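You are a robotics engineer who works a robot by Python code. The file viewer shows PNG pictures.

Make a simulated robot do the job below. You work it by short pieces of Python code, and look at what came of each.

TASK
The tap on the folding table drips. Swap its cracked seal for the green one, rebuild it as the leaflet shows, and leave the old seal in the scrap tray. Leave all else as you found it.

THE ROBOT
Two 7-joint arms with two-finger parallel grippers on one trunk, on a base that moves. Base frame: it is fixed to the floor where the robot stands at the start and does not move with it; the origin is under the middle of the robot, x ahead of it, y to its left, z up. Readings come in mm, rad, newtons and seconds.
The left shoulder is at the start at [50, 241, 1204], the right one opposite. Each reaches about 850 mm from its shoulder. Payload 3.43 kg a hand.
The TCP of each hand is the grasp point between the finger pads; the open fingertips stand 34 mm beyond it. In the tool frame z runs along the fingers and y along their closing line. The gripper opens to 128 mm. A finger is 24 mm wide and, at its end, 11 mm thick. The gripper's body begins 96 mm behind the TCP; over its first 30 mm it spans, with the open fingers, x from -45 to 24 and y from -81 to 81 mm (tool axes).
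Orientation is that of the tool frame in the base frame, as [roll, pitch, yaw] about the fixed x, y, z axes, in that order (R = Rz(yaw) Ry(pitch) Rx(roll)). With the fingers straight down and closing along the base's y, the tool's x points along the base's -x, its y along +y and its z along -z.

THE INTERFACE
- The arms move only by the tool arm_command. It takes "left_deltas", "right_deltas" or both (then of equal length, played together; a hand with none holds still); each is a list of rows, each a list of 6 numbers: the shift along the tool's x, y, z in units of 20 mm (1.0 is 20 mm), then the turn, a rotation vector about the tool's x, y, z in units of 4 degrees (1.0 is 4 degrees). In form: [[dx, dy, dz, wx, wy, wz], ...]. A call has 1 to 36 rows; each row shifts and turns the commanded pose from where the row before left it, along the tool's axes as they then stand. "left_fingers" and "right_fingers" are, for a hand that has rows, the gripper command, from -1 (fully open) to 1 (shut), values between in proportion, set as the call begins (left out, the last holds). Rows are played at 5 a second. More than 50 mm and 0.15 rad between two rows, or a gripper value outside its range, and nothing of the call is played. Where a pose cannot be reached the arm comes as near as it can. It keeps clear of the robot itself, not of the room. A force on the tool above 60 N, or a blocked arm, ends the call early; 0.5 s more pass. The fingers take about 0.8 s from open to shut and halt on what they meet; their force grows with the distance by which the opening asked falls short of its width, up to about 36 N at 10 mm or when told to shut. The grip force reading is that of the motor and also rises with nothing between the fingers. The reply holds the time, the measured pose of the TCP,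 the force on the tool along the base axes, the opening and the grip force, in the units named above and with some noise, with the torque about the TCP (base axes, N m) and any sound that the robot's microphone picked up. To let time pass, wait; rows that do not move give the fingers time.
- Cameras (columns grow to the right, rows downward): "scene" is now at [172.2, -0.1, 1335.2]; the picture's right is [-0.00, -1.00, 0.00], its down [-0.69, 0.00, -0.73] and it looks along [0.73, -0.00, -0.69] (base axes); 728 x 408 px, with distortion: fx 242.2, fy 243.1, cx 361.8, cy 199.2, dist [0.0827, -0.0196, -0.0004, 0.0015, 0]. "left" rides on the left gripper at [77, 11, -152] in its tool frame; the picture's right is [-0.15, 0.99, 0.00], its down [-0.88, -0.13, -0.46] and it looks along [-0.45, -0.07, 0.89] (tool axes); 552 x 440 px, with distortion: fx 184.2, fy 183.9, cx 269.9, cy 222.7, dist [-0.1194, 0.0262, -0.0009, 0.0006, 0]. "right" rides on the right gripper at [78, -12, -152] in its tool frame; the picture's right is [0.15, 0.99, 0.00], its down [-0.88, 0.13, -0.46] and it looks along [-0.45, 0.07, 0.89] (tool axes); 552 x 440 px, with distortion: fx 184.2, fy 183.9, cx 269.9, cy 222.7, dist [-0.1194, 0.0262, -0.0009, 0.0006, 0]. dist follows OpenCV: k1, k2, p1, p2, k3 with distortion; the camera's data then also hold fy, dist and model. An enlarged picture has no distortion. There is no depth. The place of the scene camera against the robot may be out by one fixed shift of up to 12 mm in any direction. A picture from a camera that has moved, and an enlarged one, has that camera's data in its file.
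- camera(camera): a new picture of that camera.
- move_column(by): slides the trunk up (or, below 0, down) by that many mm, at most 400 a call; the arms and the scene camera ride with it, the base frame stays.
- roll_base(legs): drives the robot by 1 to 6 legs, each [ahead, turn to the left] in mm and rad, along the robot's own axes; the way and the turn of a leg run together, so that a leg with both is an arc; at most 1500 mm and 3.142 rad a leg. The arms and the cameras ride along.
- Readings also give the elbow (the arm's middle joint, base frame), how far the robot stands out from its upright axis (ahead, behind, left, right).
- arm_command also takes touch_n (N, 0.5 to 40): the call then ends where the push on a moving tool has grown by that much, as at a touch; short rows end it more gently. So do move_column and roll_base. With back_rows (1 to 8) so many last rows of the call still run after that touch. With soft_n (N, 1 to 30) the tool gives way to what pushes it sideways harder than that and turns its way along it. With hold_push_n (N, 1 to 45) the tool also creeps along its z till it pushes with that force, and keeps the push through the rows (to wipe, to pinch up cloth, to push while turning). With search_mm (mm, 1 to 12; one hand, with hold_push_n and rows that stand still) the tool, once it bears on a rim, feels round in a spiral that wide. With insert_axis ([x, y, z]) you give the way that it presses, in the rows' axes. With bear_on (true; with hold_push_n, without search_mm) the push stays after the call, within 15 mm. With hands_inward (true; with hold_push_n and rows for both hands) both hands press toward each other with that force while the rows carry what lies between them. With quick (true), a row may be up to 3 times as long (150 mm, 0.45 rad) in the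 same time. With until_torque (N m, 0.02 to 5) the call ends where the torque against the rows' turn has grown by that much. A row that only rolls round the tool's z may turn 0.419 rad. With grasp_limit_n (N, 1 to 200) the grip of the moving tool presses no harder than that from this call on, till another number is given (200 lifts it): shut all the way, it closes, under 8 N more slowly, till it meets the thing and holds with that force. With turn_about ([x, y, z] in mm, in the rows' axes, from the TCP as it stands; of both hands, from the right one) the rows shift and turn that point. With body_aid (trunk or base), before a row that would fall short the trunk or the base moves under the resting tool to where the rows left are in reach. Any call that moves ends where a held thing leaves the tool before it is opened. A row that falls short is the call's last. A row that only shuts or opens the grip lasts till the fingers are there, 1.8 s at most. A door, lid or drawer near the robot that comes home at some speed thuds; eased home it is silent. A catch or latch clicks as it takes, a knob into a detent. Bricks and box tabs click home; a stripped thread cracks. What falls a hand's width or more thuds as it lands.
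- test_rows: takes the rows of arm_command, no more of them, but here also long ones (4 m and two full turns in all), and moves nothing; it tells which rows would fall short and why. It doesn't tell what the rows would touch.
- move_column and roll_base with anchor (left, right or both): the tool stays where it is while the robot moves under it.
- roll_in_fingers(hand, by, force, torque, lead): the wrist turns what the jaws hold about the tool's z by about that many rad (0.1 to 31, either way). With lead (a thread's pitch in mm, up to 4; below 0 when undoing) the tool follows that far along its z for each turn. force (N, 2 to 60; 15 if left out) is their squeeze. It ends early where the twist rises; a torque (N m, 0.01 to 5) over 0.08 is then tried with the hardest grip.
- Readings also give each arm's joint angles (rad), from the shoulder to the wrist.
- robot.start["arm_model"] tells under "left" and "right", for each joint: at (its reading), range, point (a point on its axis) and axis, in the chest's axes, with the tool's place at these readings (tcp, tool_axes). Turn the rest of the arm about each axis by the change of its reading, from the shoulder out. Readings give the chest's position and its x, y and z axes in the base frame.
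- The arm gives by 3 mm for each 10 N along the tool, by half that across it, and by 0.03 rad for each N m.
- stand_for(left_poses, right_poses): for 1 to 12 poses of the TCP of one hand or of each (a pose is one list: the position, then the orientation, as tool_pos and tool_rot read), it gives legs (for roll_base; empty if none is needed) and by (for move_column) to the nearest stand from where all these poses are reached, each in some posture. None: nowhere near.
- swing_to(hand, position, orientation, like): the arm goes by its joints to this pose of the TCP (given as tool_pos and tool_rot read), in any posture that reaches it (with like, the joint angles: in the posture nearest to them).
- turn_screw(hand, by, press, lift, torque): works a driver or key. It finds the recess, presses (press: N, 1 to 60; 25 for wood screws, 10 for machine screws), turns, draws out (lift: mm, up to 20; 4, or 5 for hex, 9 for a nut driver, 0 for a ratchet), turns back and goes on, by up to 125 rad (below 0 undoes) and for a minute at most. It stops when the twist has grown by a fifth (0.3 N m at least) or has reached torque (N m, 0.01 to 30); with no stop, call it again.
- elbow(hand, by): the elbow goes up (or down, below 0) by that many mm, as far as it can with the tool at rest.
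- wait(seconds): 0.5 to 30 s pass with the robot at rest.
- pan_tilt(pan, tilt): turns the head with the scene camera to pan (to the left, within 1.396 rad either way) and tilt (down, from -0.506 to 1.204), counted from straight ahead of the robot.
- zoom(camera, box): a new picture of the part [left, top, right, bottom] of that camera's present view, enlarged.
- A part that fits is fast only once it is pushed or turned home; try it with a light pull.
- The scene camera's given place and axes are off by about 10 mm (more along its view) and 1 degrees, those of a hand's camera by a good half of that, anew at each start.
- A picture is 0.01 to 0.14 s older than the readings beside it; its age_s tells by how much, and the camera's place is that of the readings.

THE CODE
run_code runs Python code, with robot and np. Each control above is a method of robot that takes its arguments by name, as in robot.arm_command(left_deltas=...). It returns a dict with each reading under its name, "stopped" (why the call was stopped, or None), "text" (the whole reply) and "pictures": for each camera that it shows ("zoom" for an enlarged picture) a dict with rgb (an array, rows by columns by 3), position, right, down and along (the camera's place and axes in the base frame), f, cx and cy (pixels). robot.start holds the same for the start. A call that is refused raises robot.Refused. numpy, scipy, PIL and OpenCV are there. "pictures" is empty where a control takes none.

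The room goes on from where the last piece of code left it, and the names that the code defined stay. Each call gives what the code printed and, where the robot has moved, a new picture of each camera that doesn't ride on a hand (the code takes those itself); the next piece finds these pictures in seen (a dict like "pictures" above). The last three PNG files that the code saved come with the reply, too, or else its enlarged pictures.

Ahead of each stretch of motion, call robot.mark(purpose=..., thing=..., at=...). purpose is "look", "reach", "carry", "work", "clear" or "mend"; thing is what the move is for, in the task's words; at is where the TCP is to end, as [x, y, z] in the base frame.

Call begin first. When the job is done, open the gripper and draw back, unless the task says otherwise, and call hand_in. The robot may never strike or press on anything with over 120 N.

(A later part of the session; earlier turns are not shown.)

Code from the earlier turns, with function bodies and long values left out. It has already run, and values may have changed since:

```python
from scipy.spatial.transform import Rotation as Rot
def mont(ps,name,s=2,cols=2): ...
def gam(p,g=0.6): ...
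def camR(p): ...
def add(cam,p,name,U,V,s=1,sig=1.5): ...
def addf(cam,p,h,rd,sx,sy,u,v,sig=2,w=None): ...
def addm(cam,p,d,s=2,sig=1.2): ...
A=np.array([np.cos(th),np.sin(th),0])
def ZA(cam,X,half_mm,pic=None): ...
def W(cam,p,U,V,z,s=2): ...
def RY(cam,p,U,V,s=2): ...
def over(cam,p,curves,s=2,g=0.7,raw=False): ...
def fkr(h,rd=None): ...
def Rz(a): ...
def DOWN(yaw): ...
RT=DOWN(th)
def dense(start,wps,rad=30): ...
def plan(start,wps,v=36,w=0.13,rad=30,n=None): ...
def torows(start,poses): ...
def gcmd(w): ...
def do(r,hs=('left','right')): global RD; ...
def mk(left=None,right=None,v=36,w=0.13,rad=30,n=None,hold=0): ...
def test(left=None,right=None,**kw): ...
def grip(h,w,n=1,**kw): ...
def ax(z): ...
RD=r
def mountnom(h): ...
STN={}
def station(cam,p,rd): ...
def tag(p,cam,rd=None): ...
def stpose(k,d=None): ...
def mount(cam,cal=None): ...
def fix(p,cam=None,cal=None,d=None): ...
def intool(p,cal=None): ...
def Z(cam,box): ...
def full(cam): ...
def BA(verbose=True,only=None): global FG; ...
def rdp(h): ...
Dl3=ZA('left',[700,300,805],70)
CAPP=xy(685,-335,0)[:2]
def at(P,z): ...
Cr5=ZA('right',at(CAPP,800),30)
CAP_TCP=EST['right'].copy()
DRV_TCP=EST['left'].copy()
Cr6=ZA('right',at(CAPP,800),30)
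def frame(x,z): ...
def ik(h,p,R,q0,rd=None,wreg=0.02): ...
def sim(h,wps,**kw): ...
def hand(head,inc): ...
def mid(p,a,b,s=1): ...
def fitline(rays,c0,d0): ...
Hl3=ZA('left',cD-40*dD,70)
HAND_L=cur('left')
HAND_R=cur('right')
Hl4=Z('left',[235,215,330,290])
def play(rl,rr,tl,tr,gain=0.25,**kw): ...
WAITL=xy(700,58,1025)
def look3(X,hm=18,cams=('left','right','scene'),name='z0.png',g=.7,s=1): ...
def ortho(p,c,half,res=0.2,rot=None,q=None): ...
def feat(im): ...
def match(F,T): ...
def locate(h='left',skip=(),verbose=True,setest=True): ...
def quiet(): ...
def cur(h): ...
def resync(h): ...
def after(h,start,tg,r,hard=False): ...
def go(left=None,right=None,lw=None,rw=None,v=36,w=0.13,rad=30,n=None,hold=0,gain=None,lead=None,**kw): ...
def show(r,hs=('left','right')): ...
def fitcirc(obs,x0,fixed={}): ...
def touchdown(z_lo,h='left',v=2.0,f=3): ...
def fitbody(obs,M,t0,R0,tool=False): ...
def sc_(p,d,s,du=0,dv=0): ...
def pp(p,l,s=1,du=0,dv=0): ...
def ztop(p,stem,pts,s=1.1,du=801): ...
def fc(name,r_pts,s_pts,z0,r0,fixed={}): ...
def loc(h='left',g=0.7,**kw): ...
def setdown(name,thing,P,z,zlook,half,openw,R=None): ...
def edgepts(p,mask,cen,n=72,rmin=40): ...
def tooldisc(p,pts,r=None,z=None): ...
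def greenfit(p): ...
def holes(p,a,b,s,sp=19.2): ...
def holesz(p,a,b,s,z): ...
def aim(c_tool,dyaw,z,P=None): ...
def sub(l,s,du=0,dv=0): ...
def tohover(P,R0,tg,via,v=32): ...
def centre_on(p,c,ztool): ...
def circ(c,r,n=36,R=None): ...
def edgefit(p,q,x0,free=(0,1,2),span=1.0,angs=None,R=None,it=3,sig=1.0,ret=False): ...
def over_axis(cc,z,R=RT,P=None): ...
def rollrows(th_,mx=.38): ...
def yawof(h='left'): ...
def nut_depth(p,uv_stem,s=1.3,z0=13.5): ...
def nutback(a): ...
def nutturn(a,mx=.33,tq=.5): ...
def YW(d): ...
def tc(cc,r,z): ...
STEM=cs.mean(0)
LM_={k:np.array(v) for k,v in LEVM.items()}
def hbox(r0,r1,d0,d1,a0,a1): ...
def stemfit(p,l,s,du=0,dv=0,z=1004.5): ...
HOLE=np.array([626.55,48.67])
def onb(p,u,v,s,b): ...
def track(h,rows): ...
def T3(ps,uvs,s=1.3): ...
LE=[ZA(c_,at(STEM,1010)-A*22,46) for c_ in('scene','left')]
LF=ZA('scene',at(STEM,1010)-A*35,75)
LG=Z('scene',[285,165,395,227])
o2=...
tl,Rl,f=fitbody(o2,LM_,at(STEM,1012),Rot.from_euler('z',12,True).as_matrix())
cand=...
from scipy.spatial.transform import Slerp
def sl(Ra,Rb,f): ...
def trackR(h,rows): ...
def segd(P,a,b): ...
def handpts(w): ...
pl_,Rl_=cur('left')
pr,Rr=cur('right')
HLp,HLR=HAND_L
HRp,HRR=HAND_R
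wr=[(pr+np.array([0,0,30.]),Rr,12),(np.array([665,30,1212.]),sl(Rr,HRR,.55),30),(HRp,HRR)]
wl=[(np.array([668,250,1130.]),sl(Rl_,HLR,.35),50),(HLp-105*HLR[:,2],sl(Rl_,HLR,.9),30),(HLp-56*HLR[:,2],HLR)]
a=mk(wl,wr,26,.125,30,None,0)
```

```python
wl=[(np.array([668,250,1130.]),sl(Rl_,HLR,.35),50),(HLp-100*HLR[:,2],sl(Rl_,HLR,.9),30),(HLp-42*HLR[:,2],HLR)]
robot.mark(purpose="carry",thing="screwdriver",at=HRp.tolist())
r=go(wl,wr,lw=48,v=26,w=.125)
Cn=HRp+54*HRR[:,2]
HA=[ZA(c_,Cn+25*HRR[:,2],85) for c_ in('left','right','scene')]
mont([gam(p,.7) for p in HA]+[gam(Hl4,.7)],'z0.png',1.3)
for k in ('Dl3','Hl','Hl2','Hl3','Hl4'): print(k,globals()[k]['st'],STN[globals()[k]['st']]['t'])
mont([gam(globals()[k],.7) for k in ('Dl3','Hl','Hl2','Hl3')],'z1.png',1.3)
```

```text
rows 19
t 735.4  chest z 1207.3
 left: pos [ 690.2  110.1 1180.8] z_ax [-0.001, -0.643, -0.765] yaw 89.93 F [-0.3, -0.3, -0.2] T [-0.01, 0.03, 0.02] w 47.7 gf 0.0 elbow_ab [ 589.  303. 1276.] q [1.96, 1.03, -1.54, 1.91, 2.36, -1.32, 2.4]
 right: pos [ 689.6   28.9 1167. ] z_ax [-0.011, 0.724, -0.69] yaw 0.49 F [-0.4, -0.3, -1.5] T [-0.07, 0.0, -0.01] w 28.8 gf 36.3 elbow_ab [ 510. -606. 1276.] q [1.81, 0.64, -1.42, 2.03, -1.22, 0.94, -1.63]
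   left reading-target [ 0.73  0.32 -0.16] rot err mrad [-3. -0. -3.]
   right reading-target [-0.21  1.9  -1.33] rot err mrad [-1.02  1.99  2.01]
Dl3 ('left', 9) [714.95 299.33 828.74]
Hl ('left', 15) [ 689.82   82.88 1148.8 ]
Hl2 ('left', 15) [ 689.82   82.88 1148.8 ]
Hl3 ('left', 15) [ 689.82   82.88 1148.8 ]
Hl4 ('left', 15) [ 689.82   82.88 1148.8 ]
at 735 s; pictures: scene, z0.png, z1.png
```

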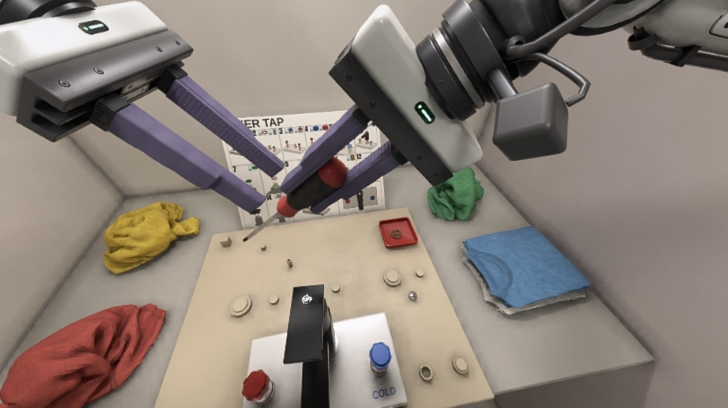

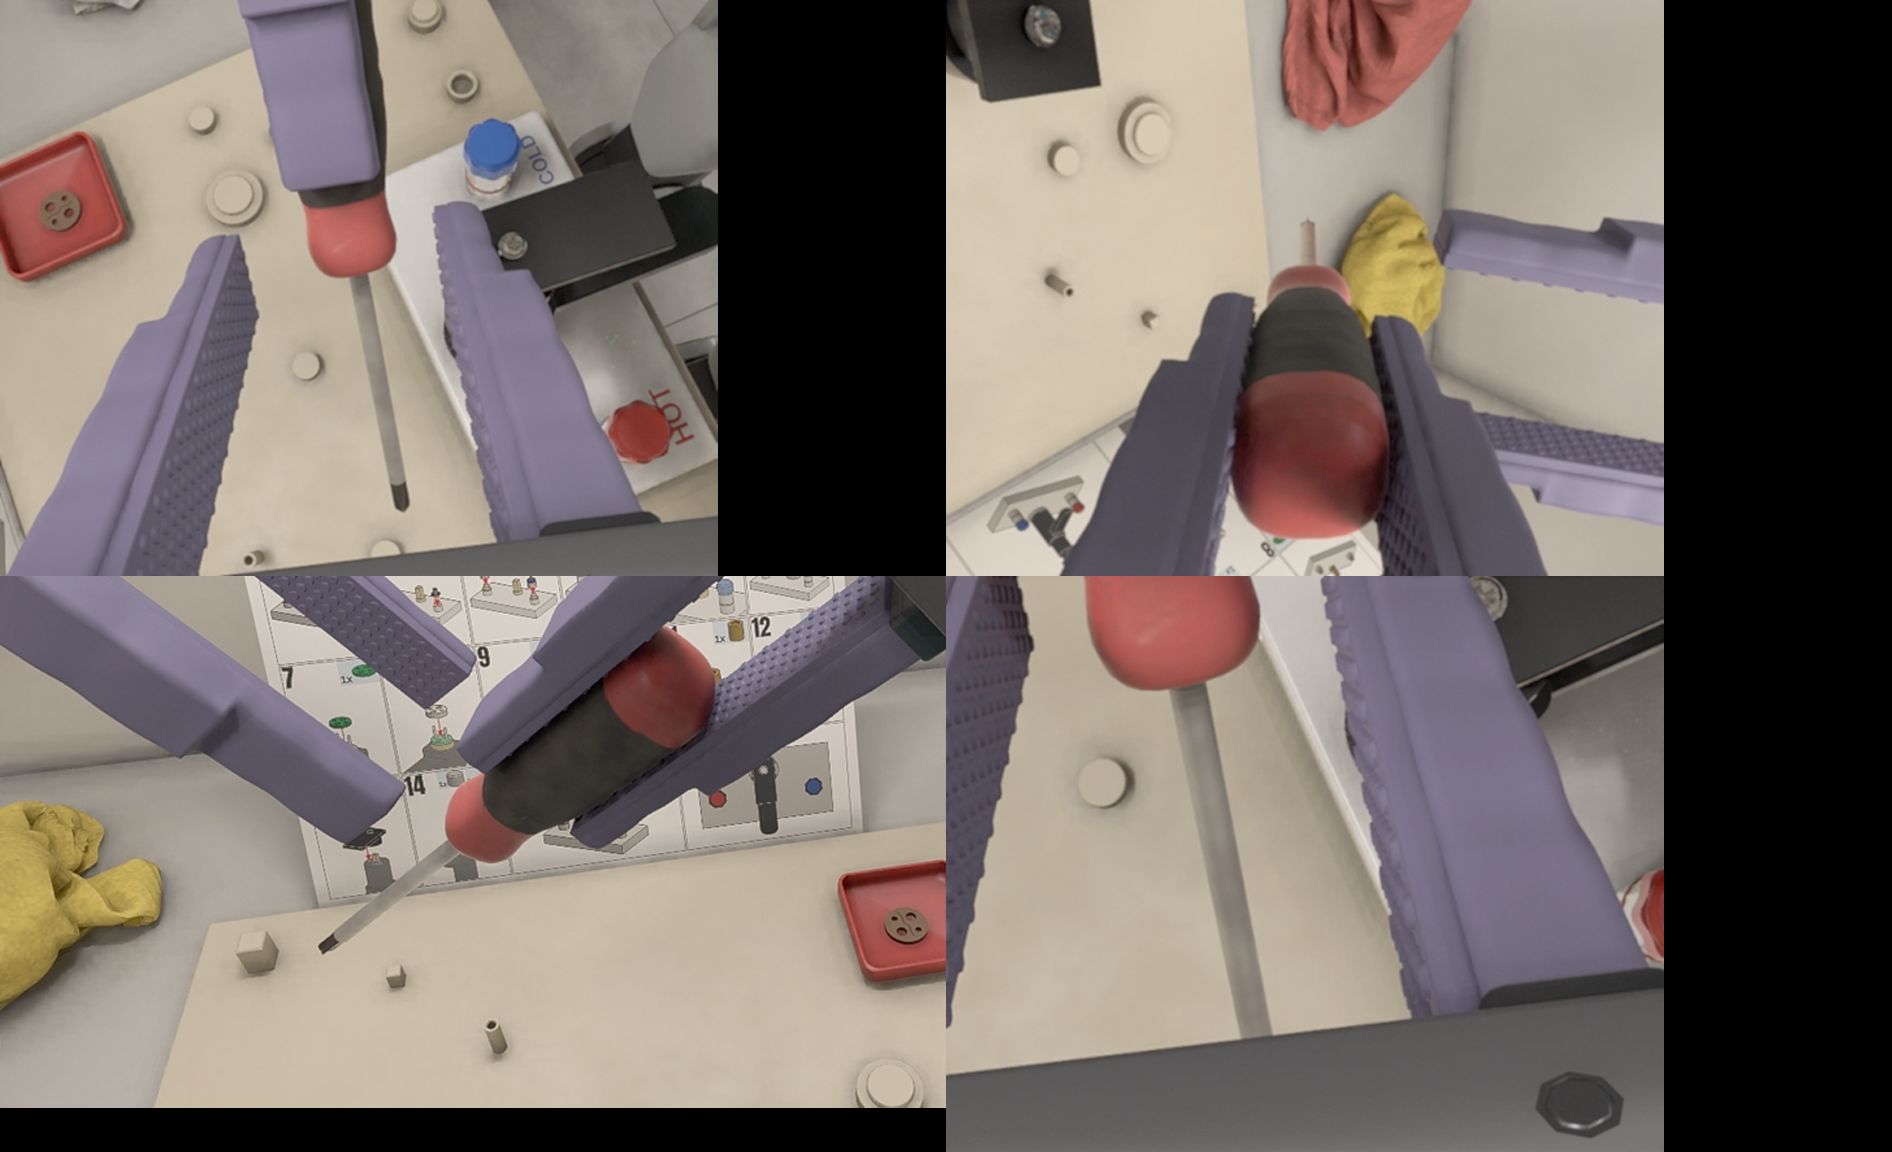

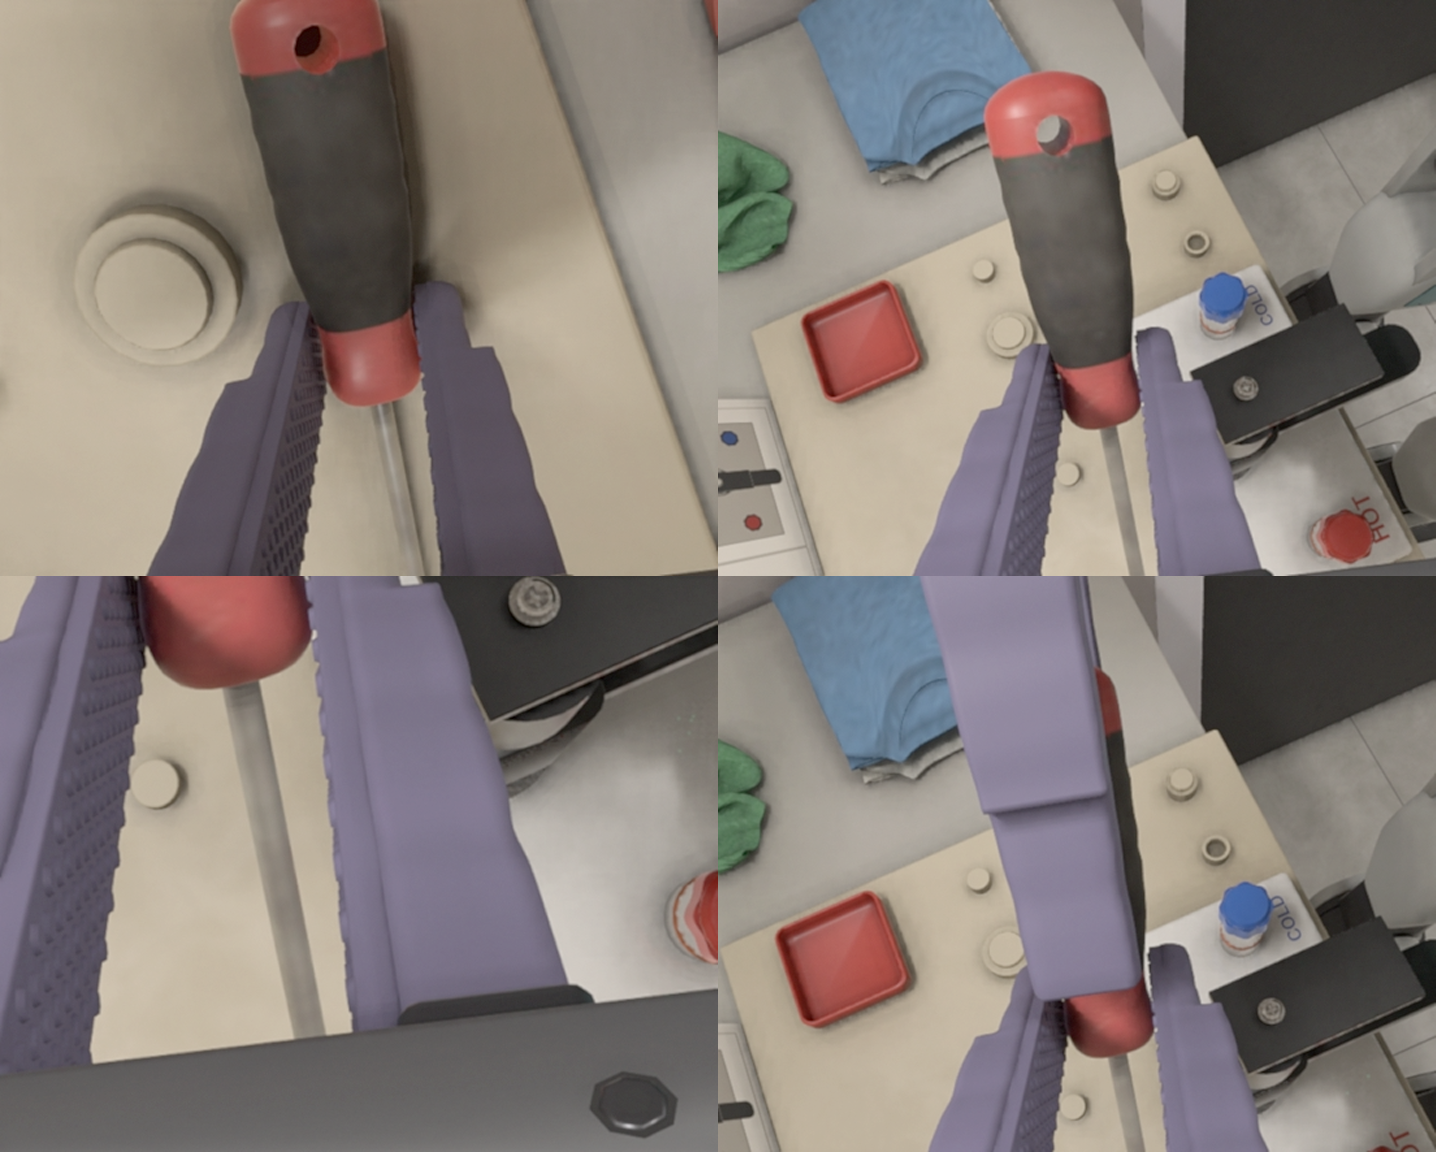

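```python
robot.mark(purpose="reach",thing="screwdriver",at=HLp.tolist())
r=go([(HLp+np.array([-.3,.7,-.5]),HLR)],v=14)
grip('left',0,n=1)
HB1=ZA('left',Cn,60)
mont([gam(HB1,.7),gam(Hl3,.7)],'z0.png',1.3)
print(RD['right_contact_force'])
```

```text
rows 6
t 737.0  chest z 1207.3
 left: pos [ 688.1   82.9 1147.1] z_ax [-0.001, -0.643, -0.765] yaw 89.93 F [0.2, 0.4, 0.3] T [0.01, 0.01, -0.01] w 47.7 gf 0.1 elbow_ab [ 601.  293. 1267.] q [1.9, 1.0, -1.57, 1.98, 2.29, -1.21, 2.43]
   left reading-target [-1.1  -0.65 -1.13] rot err mrad [-3. -0. -3.]
t 738.0  chest z 1207.3
 left: pos [ 688.1   82.9 1147. ] z_ax [-0.001, -0.643, -0.765] yaw 89.93 F [-0.4, 0.4, 0.2] T [0.01, -0.01, -0.02] w 26.7 gf 35.5 elbow_ab [ 601.  292. 1267.] q [1.9, 1.0, -1.57, 1.98, 2.29, -1.21, 2.43]
[0.6, -0.7, -0.2]
at 738 s; pictures: scene, z0.png
```

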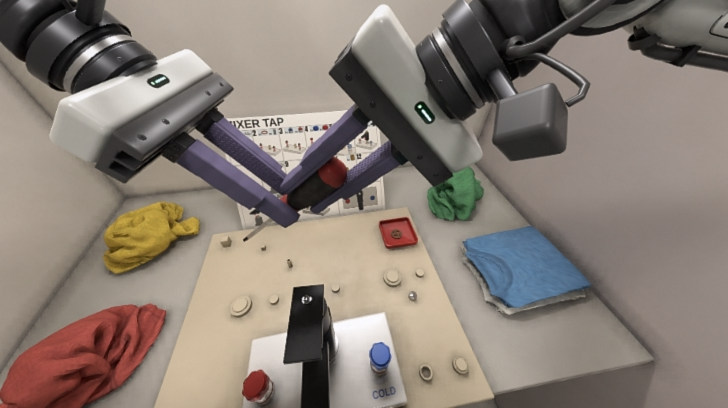

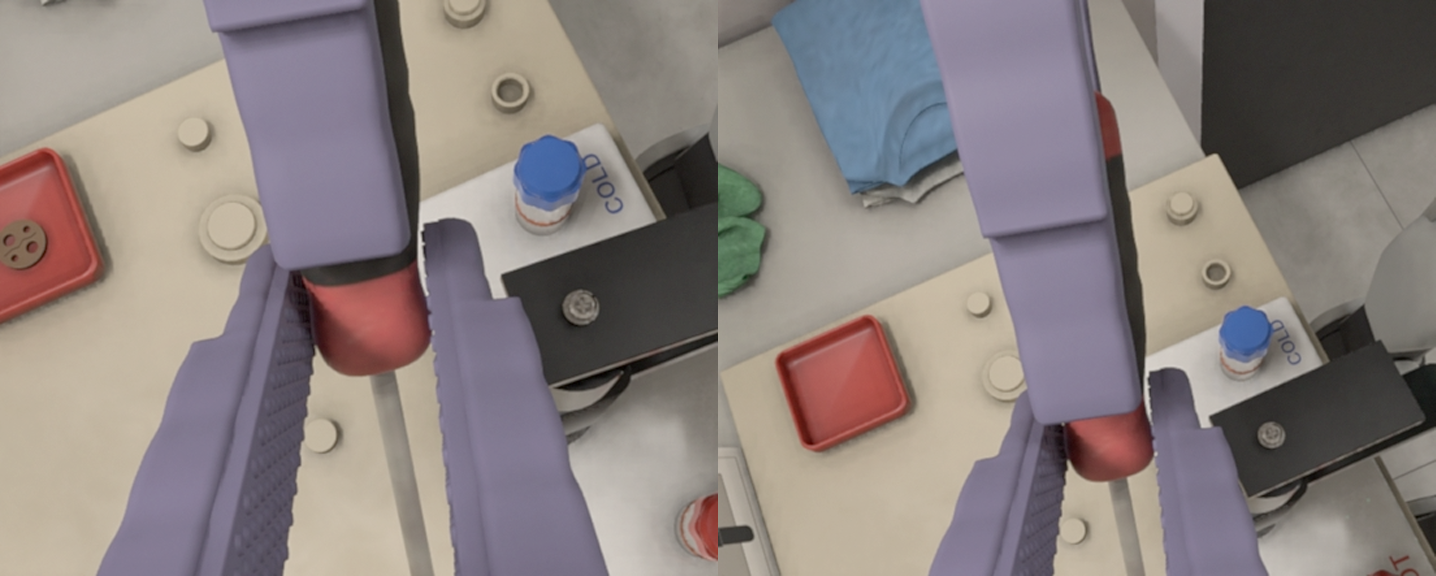

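```python
pl_,Rl_=cur('left'); pr,Rr=cur('right')
wr=[(pr-92*Rr[:,2],Rr,25),(np.array([735,-118,1090.]),sl(Rr,RT,.8),60),(at(CAP_TCP,920),RT,25),(at(CAP_TCP,844),RT)]
wl=[(pl_+np.array([2,55,-22.]),sl(Rl_,DOWN(0),.08),25),(np.array([702,225,1075.]),sl(Rl_,DOWN(0),.5),50),(np.array([714.5,298.5,905]),DOWN(0),30),(at(DRV_TCP,837),DOWN(0))]
a=mk(wl,wr,30,.125,30,None,0); 
a['left_deltas']=[[0.]*6]*4+a['left_deltas']; a['right_deltas']=[[0.]*6]+a['right_deltas']+[[0.]*6]*3
print(robot.test_rows(**a)['text'])
bt=Rl_.T@(pr-31*Rr[:,2]-pl_); tp_=Rl_.T@(pr+173*Rr[:,2]-pl_); print(bt,tp_)
for (p1,R1_),(p2,R2_) in zip(trackR('left',a['left_deltas']),trackR('right',a['right_deltas'])):
    PR_=p2+handpts(42)@R2_.T; b_=p1+R1_@bt; t_=p1+R1_@tp_
    print(p1.round(0),p2.round(0),'butt',b_.round(0),'tip',t_.round(0),'d_drv',round(segd(PR_,b_,t_)),'butt in R',(R2_.T@(b_-p2)).round(0))
quiet()
```

```text
every row is in reach
[86.8  -0.96 18.58] [-116.78    0.59   31.62]
[ 689.   83. 1148.] [ 690.   27. 1168.] butt [ 690.    5. 1189.] tip [ 688.  153. 1049.] d_drv 24 butt in R [  0.  -0. -31.]
[ 689.   83. 1148.] [ 690.   20. 1175.] butt [ 690.    5. 1189.] tip [ 688.  153. 1049.] d_drv 24 butt in R [  0.  -0. -20.]
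[ 689.   83. 1148.] [ 690.    2. 1192.] butt [ 690.    5. 1189.] tip [ 688.  153. 1049.] d_drv 24 butt in R [ 0. -0.  4.]
[ 689.   83. 1148.] [ 690.  -20. 1213.] butt [ 690.    5. 1189.] tip [ 688.  153. 1049.] d_drv 24 butt in R [-0. -0. 34.]
[ 689.   93. 1144.] [ 694.  -43. 1220.] butt [ 688.   15. 1185.] tip [ 691.  164. 1045.] d_drv 32 butt in R [ 4. 16. 65.]
[ 690.  116. 1135.] [ 701.  -57. 1199.] butt [ 685.   37. 1174.] tip [ 697.  188. 1038.] d_drv 49 butt in R [11. 60. 78.]
[ 692.  141. 1124.] [ 709.  -71. 1174.] butt [ 680.   61. 1161.] tip [ 706.  214. 1029.] d_drv 87 butt in R [ 16. 108.  81.]
[ 693.  156. 1115.] [ 717.  -85. 1149.] butt [ 671.   77. 1149.] tip [ 720.  231. 1024.] d_drv 122 butt in R [ 23. 152.  70.]
[ 695.  172. 1106.] [ 724.  -99. 1123.] butt [ 663.   94. 1135.] tip [ 733.  246. 1019.] d_drv 161 butt in R [ 25. 194.  50.]
[ 697.  187. 1097.] [ 731. -109. 1097.] butt [ 655.  112. 1122.] tip [ 747.  260. 1015.] d_drv 184 butt in R [ 24. 233.  21.]
[ 699.  201. 1088.] [ 736. -116. 1068.] butt [ 648.  130. 1107.] tip [ 760.  271. 1010.] d_drv 197 butt in R [ 26. 263.  -2.]
[ 701.  213. 1076.] [ 740. -120. 1039.] butt [ 642.  148. 1091.] tip [ 772.  279. 1004.] d_drv 213 butt in R [ 28. 288. -20.]
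[ 703.  227. 1060.] [ 743. -121. 1010.] butt [ 637.  168. 1070.] tip [784. 287. 994.] d_drv 230 butt in R [ 28. 312. -34.]
[ 705.  241. 1038.] [ 746. -123.  980.] butt [ 632.  190. 1043.] tip [795. 294. 977.] d_drv 250 butt in R [ 26. 334. -44.]
[ 707.  252. 1013.] [ 749. -124.  951.] butt [ 629.  209. 1013.] tip [804. 297. 958.] d_drv 268 butt in R [ 24. 355. -52.]
[708. 263. 988.] [ 752. -125.  921.] butt [627. 228. 983.] tip [813. 299. 939.] d_drv 286 butt in R [ 19. 374. -62.]
[710. 273. 963.] [ 752. -125.  892.] butt [625. 249. 954.] tip [820. 300. 920.] d_drv 306 butt in R [ 15. 395. -62.]
[712. 284. 938.] [ 752. -125.  865.] butt [626. 269. 925.] tip [826. 300. 900.] d_drv 317 butt in R [  9. 414. -60.]
[714. 294. 913.] [ 752. -125.  849.] butt [627. 289. 896.] tip [830. 298. 880.] d_drv 327 butt in R [  2. 433. -46.]
[715. 299. 885.] [ 752. -125.  844.] butt [628. 298. 866.] tip [832. 299. 853.] d_drv 335 butt in R [ -2. 441. -22.]
[716. 300. 858.] [ 752. -125.  844.] butt [629. 299. 840.] tip [832. 300. 827.] d_drv 344 butt in R [ -3. 441.   4.]
[716. 300. 842.] [ 752. -125.  844.] butt [629. 299. 824.] tip [833. 301. 811.] d_drv 349 butt in R [ -3. 442.  20.]
[716. 300. 837.] [ 752. -125.  844.] butt [629. 299. 818.] tip [833. 301. 805.] d_drv 351 butt in R [ -3. 442.  26.]
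at 738 s; pictures: scene, q.png
```

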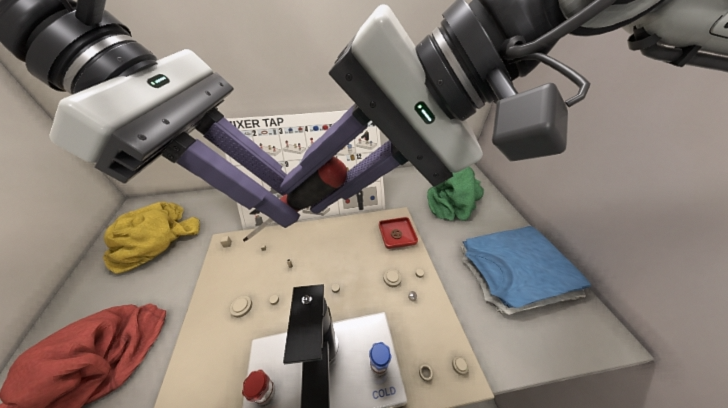

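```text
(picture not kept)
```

```python
robot.mark(purpose="carry",thing="screwdriver",at=DRV_TCP.tolist())
r=go(wl,wr,rw=42,v=30,w=.125,lead={'left':4,'right':1})
DL=ZA('left',DRV_TCP+np.array([-10,0,-22.]),75); CR=ZA('right',at(CAPP,798),22); CL=ZA('scene',at(CAPP,800),25); DS=ZA('scene',DRV_TCP+np.array([10,0,-22.]),80)
mont([gam(DL,.7),gam(DS,.7),gam(CR,.7),gam(Cr6,.7)],'z0.png',1.3)
for k in ('Cr3','Cr4','Cr5','Cr6','Cr2'): print(k,globals()[k]['st'],stpose(globals()[k]['st'])[0])
mont([gam(globals()[k],.7) for k in ('Cr3','Cr4','Cr5','Cs4')],'z1.png',1.3)
```

```text
rows 23
t 743.6  chest z 1207.6
 left: pos [716.4 300.  835.3] z_ax [-0.003, 0.003, -1.0] yaw 0.21 F [-0.4, 0.2, 0.4] T [0.03, -0.02, 0.0] w 26.7 gf 36.0 elbow_ab [ 598.  302. 1177.] q [1.44, 1.04, -1.83, 1.79, 1.42, -1.22, 0.68]
 right: pos [ 751.7 -124.3  843. ] z_ax [-0.002, 0.001, -1.0] yaw 16.42 F [-0.2, -0.2, 0.3] T [0.01, -0.02, 0.02] w 41.8 gf 0.1 elbow_ab [ 542. -581. 1182.] q [1.5, 0.52, -1.9, 1.78, -1.71, 1.23, -2.03]
   left reading-target [ 0.4 -0.2 -1.7] rot err mrad [2.59 3.   3.59]
   right reading-target [-0.6  0.8 -1. ] rot err mrad [ 0.96  2.37 -3.13]
Cr3 ('right', 8) [ 626.24   50.   1049.02]
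Cr4 ('right', 10) [ 627.     49.88 1074.16]
Cr5 ('right', 11) [ 752.44 -124.51  829.07]
Cr6 ('right', 13) [ 752.12 -123.93  828.69]
Cr2 ('right', 6) [ 627.18   49.4  1077.11]
at 744 s; pictures: scene, z0.png, z1.png
```

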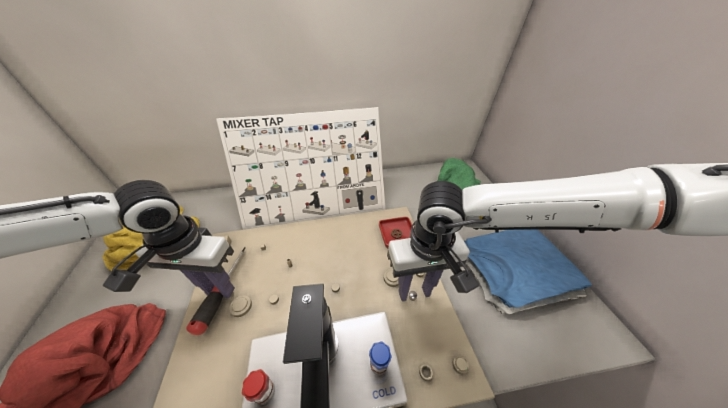

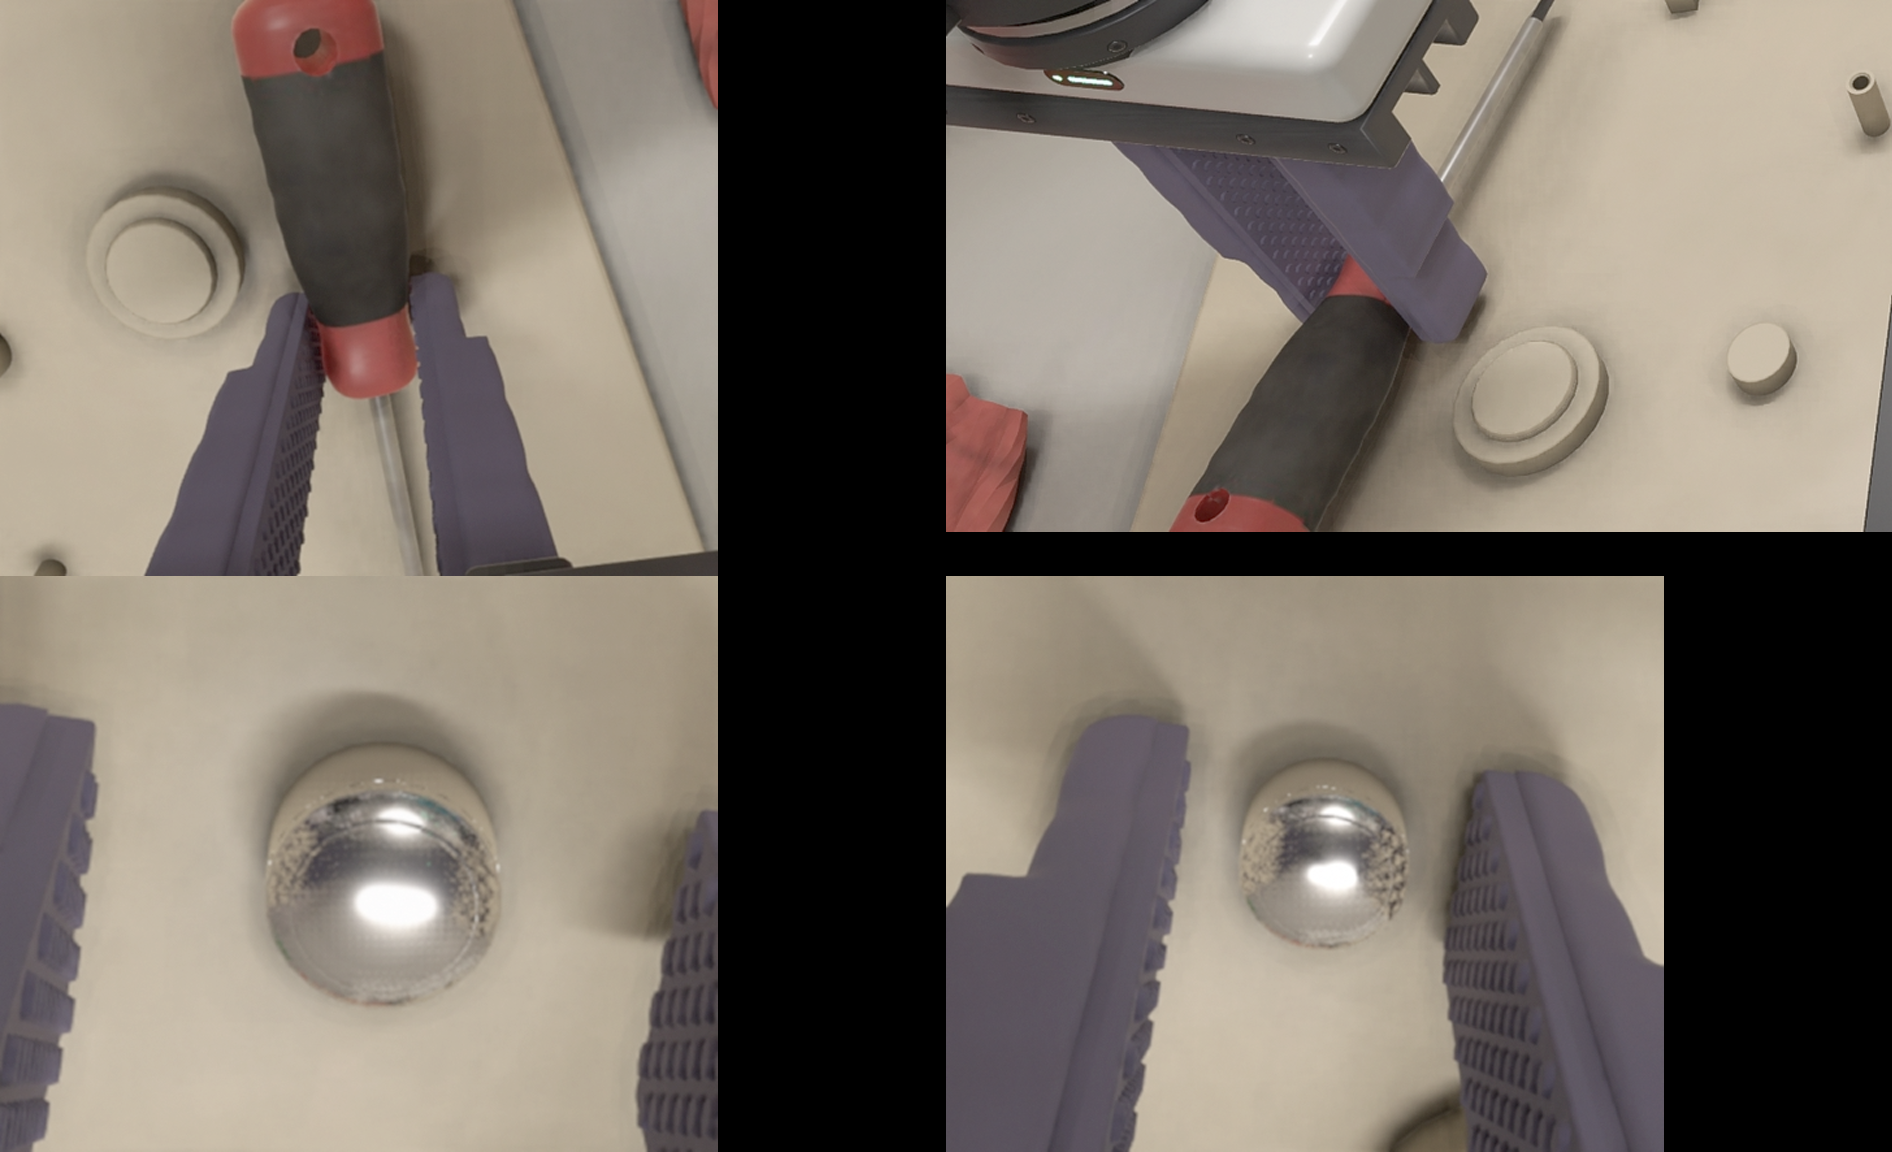

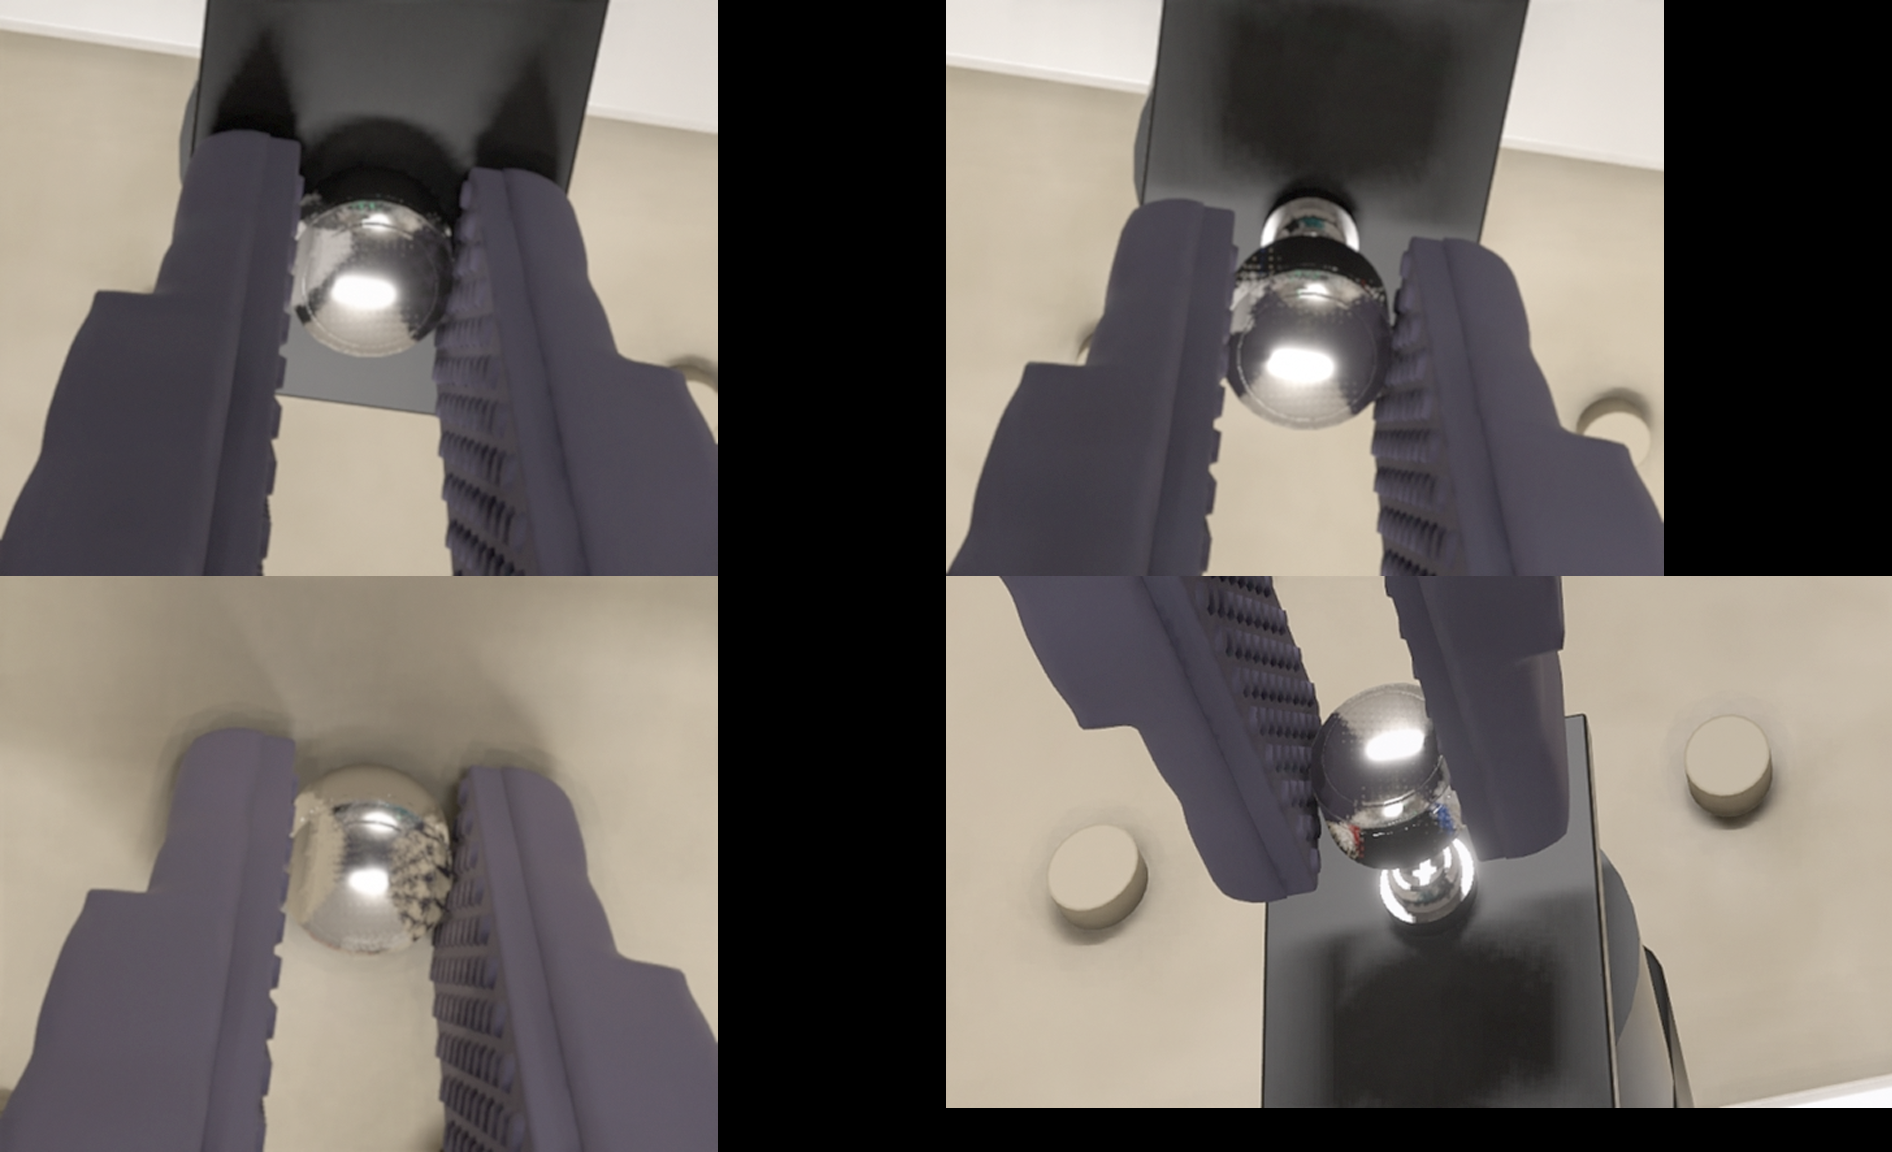

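```python
r=touchdown(825.5,'left',v=2.2,f=2.5)
assert r['stopped']
robot.mark(purpose="clear",thing="screwdriver",at=RD['left_tool_pos'])
grip('left',39)
DL2=ZA('left',DRV_TCP+np.array([-10,0,-22.]),75)
mont([gam(DL2,.7),gam(Dl3,.7)],'z0.png',1.3)
CR=ZA('right',at(CAPP,798),22)
fr=list(range(-70,75,5))
for p,z0 in((Cr5,37.5),(Cr6,37.3),(CR,51.5)):
    for zz in(z0,):
        print(edgefit(p,intool(p),[0,0,zz,9.05],free=(0,1,3),angs=fr,span=2.0), edgefit(p,intool(p),[0,0,zz-10.5,9.05],free=(0,1,3),angs=list(range(110,255,5)),span=2.0))
mont([over('right',dict(intool(CR),rgb=CR['rgb']),[circ([0,0,51.5],9.05),circ([0,0,41],9.05)],1.5,.7,raw=True),over('right',dict(intool(Cr6),rgb=Cr6['rgb']),[circ([0,0,37.3],9.05),circ([0,0,26.8],9.05)],1.5,.7,raw=True)],'z1.png',1)
```

```text
rows 8
t 746.0 STOPPED: stopped in row 8 (left hand): the force on the tool changed by as much as was asked; the commanded pose now lies on the row's line, as far along as the tool got chest z 1207.6
 left: pos [716.7 300.2 826.6] z_ax [-0.002, 0.001, -1.0] yaw 0.21 F [-0.2, 0.4, 0.5] T [0.01, -0.01, 0.0] w 26.7 gf 35.9 elbow_ab [ 598.  299. 1178.] q [1.42, 1.03, -1.84, 1.78, 1.4, -1.2, 0.68]
   left reading-target [0.62 0.04 1.1 ] rot err mrad [0.2  1.55 3.05]
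t 746.5  chest z 1207.6
 left: pos [716.6 300.2 826.6] z_ax [-0.002, 0.001, -1.0] yaw 0.21 F [-1.2, 0.7, -0.4] T [-0.01, -0.01, -0.01] w 39.4 gf 0.0 elbow_ab [ 598.  299. 1178.] q [1.42, 1.03, -1.84, 1.78, 1.4, -1.2, 0.68]
(array([-0.55, -0.03, 37.5 ,  9.35]), 0.062) (array([ 0.31,  0.05, 27.  ,  8.88]), 0.122)
(array([ 0.21,  0.32, 37.3 ,  8.87]), 0.039) (array([ 0.06, -0.06, 26.8 ,  8.3 ]), 0.041)
(array([-1.47,  0.88, 51.5 ,  8.82]), 0.023) (array([-1.16,  0.89, 41.  ,  9.01]), 0.038)
at 747 s; pictures: scene, z0.png, z1.png
```

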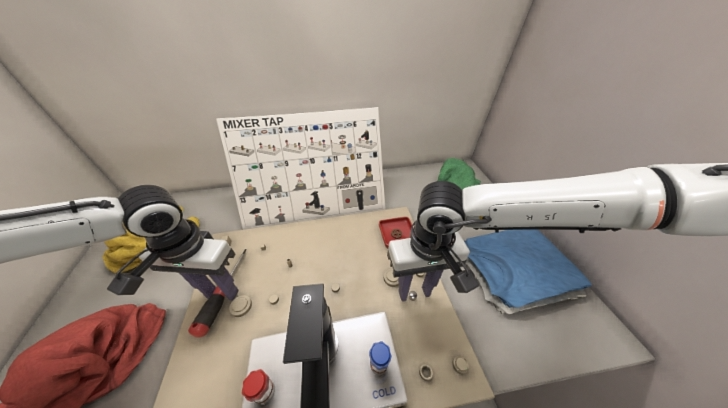

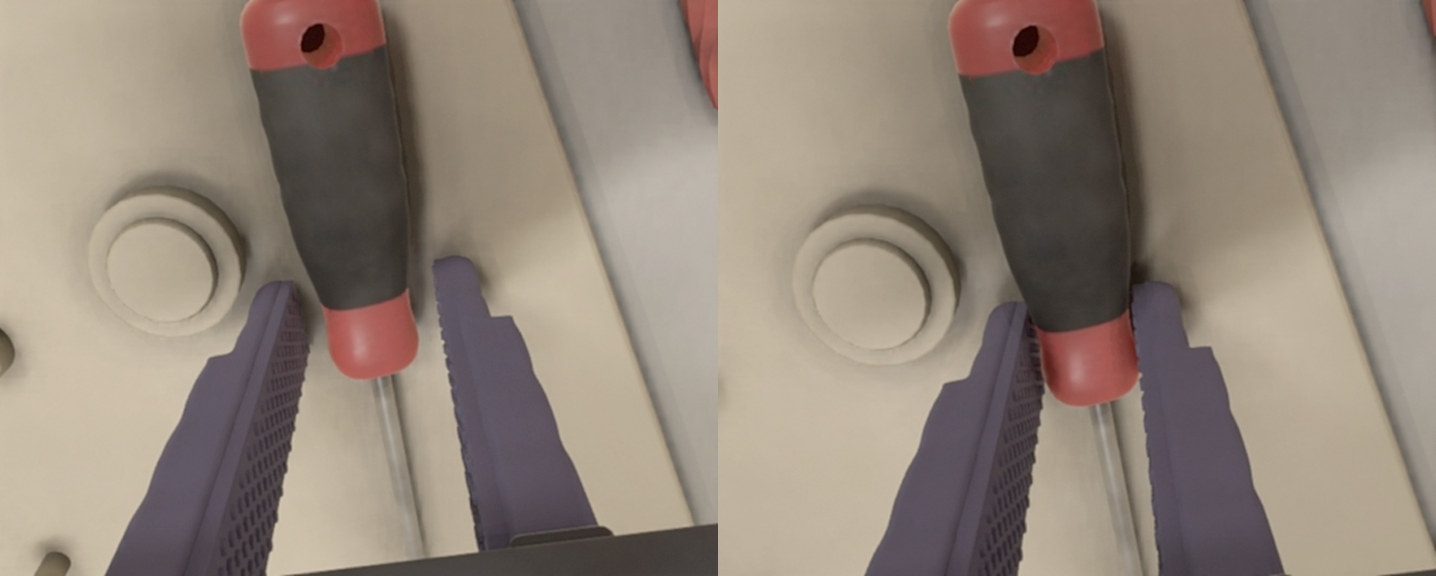

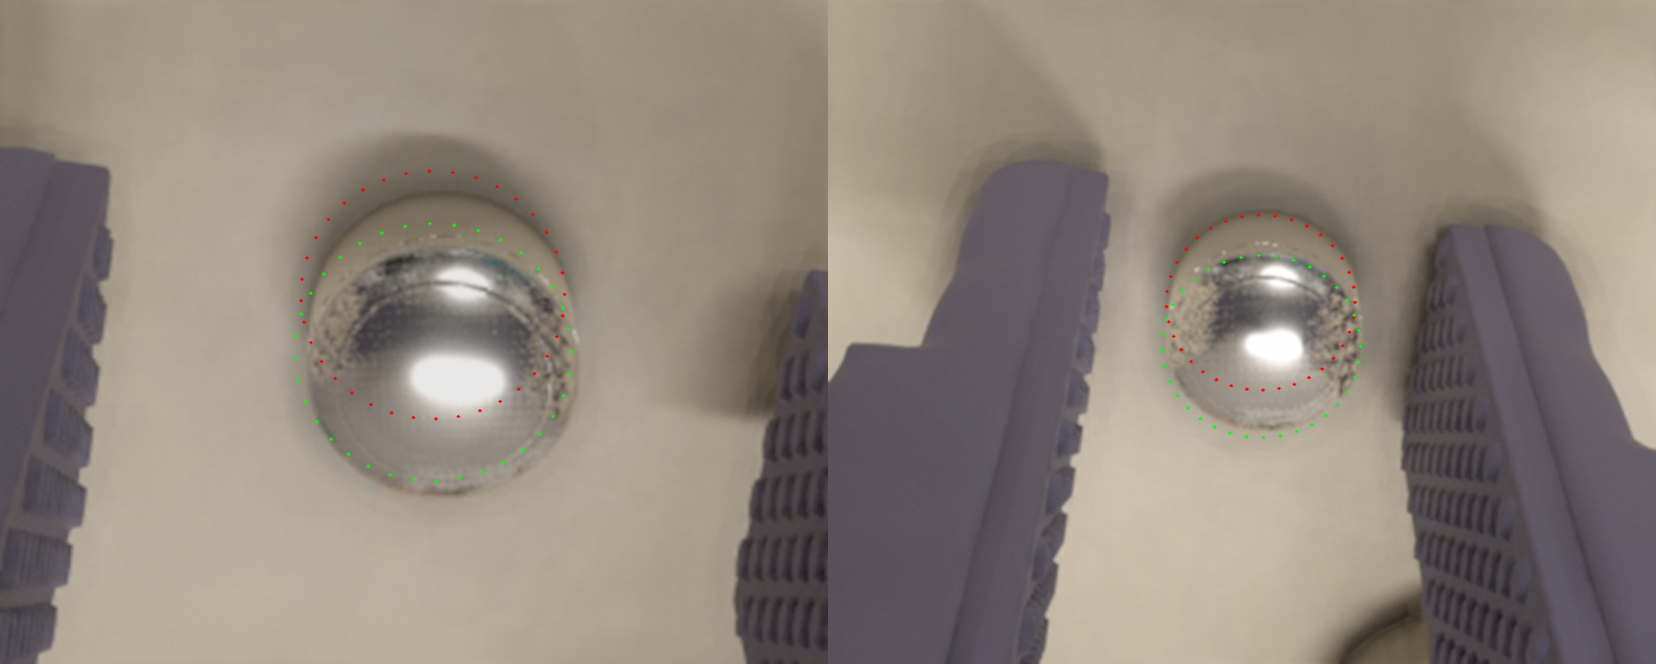

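```python
pl_,Rl_=cur('left'); pr,Rr=cur('right')
tg=pr+Rr@np.array([-1.45,.7,12.9])
robot.mark(purpose="reach",thing="chrome cap",at=tg.tolist())
r=go([(at(pl_,905),Rl_,35),(WAITL,RT)],[(tg,Rr)],rw=28,v=32)
grip('right',0,n=2)
CG=ZA('right',at(CAPP,798),22)
print(edgefit(CG,intool(CG),[0,0,38.6,8.9],free=(0,1),angs=list(range(-55,60,5)),span=1.0))
mont([gam(CG,.7),gam(ZA('left',DRV_TCP+np.array([10,0,-22.]),120),.7)],'z0.png',1.5)
```

```text
rows 10
t 748.8  chest z 1206.4
 left: pos [ 654.8  255.1 1025.9] z_ax [-0.002, 0.002, -1.0] yaw 16.42 F [0.3, -0.1, 0.0] T [-0.02, -0.02, -0.04] w 39.4 gf 0.0 elbow_ab [ 571.  329. 1236.] q [1.78, 1.16, -1.62, 2.15, 1.72, -1.65, 1.18]
 right: pos [ 752.5 -124.   830.6] z_ax [-0.002, 0.001, -1.0] yaw 16.42 F [0.8, -0.7, 0.0] T [0.02, -0.02, 0.02] w 27.6 gf 0.1 elbow_ab [ 545. -574. 1171.] q [1.48, 0.5, -1.91, 1.75, -1.72, 1.21, -2.03]
   left reading-target [ 0.54 -0.46  0.9 ] rot err mrad [ 2.2   1.7  -3.13]
   right reading-target [-0.87 -0.15 -0.3 ] rot err mrad [ 0.81  2.01 -2.66]
t 749.8  chest z 1206.4
 right: pos [ 752.4 -123.9  830.6] z_ax [-0.0, 0.002, -1.0] yaw 16.42 F [-1.1, 0.3, 0.3] T [-0.03, 0.0, 0.0] w 16.9 gf 36.0 elbow_ab [ 543. -575. 1174.] q [1.48, 0.5, -1.91, 1.76, -1.72, 1.21, -2.03]
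(array([-0.01,  0.04, 38.6 ,  8.9 ]), 0.028)
at 750 s; pictures: scene, z0.png
```

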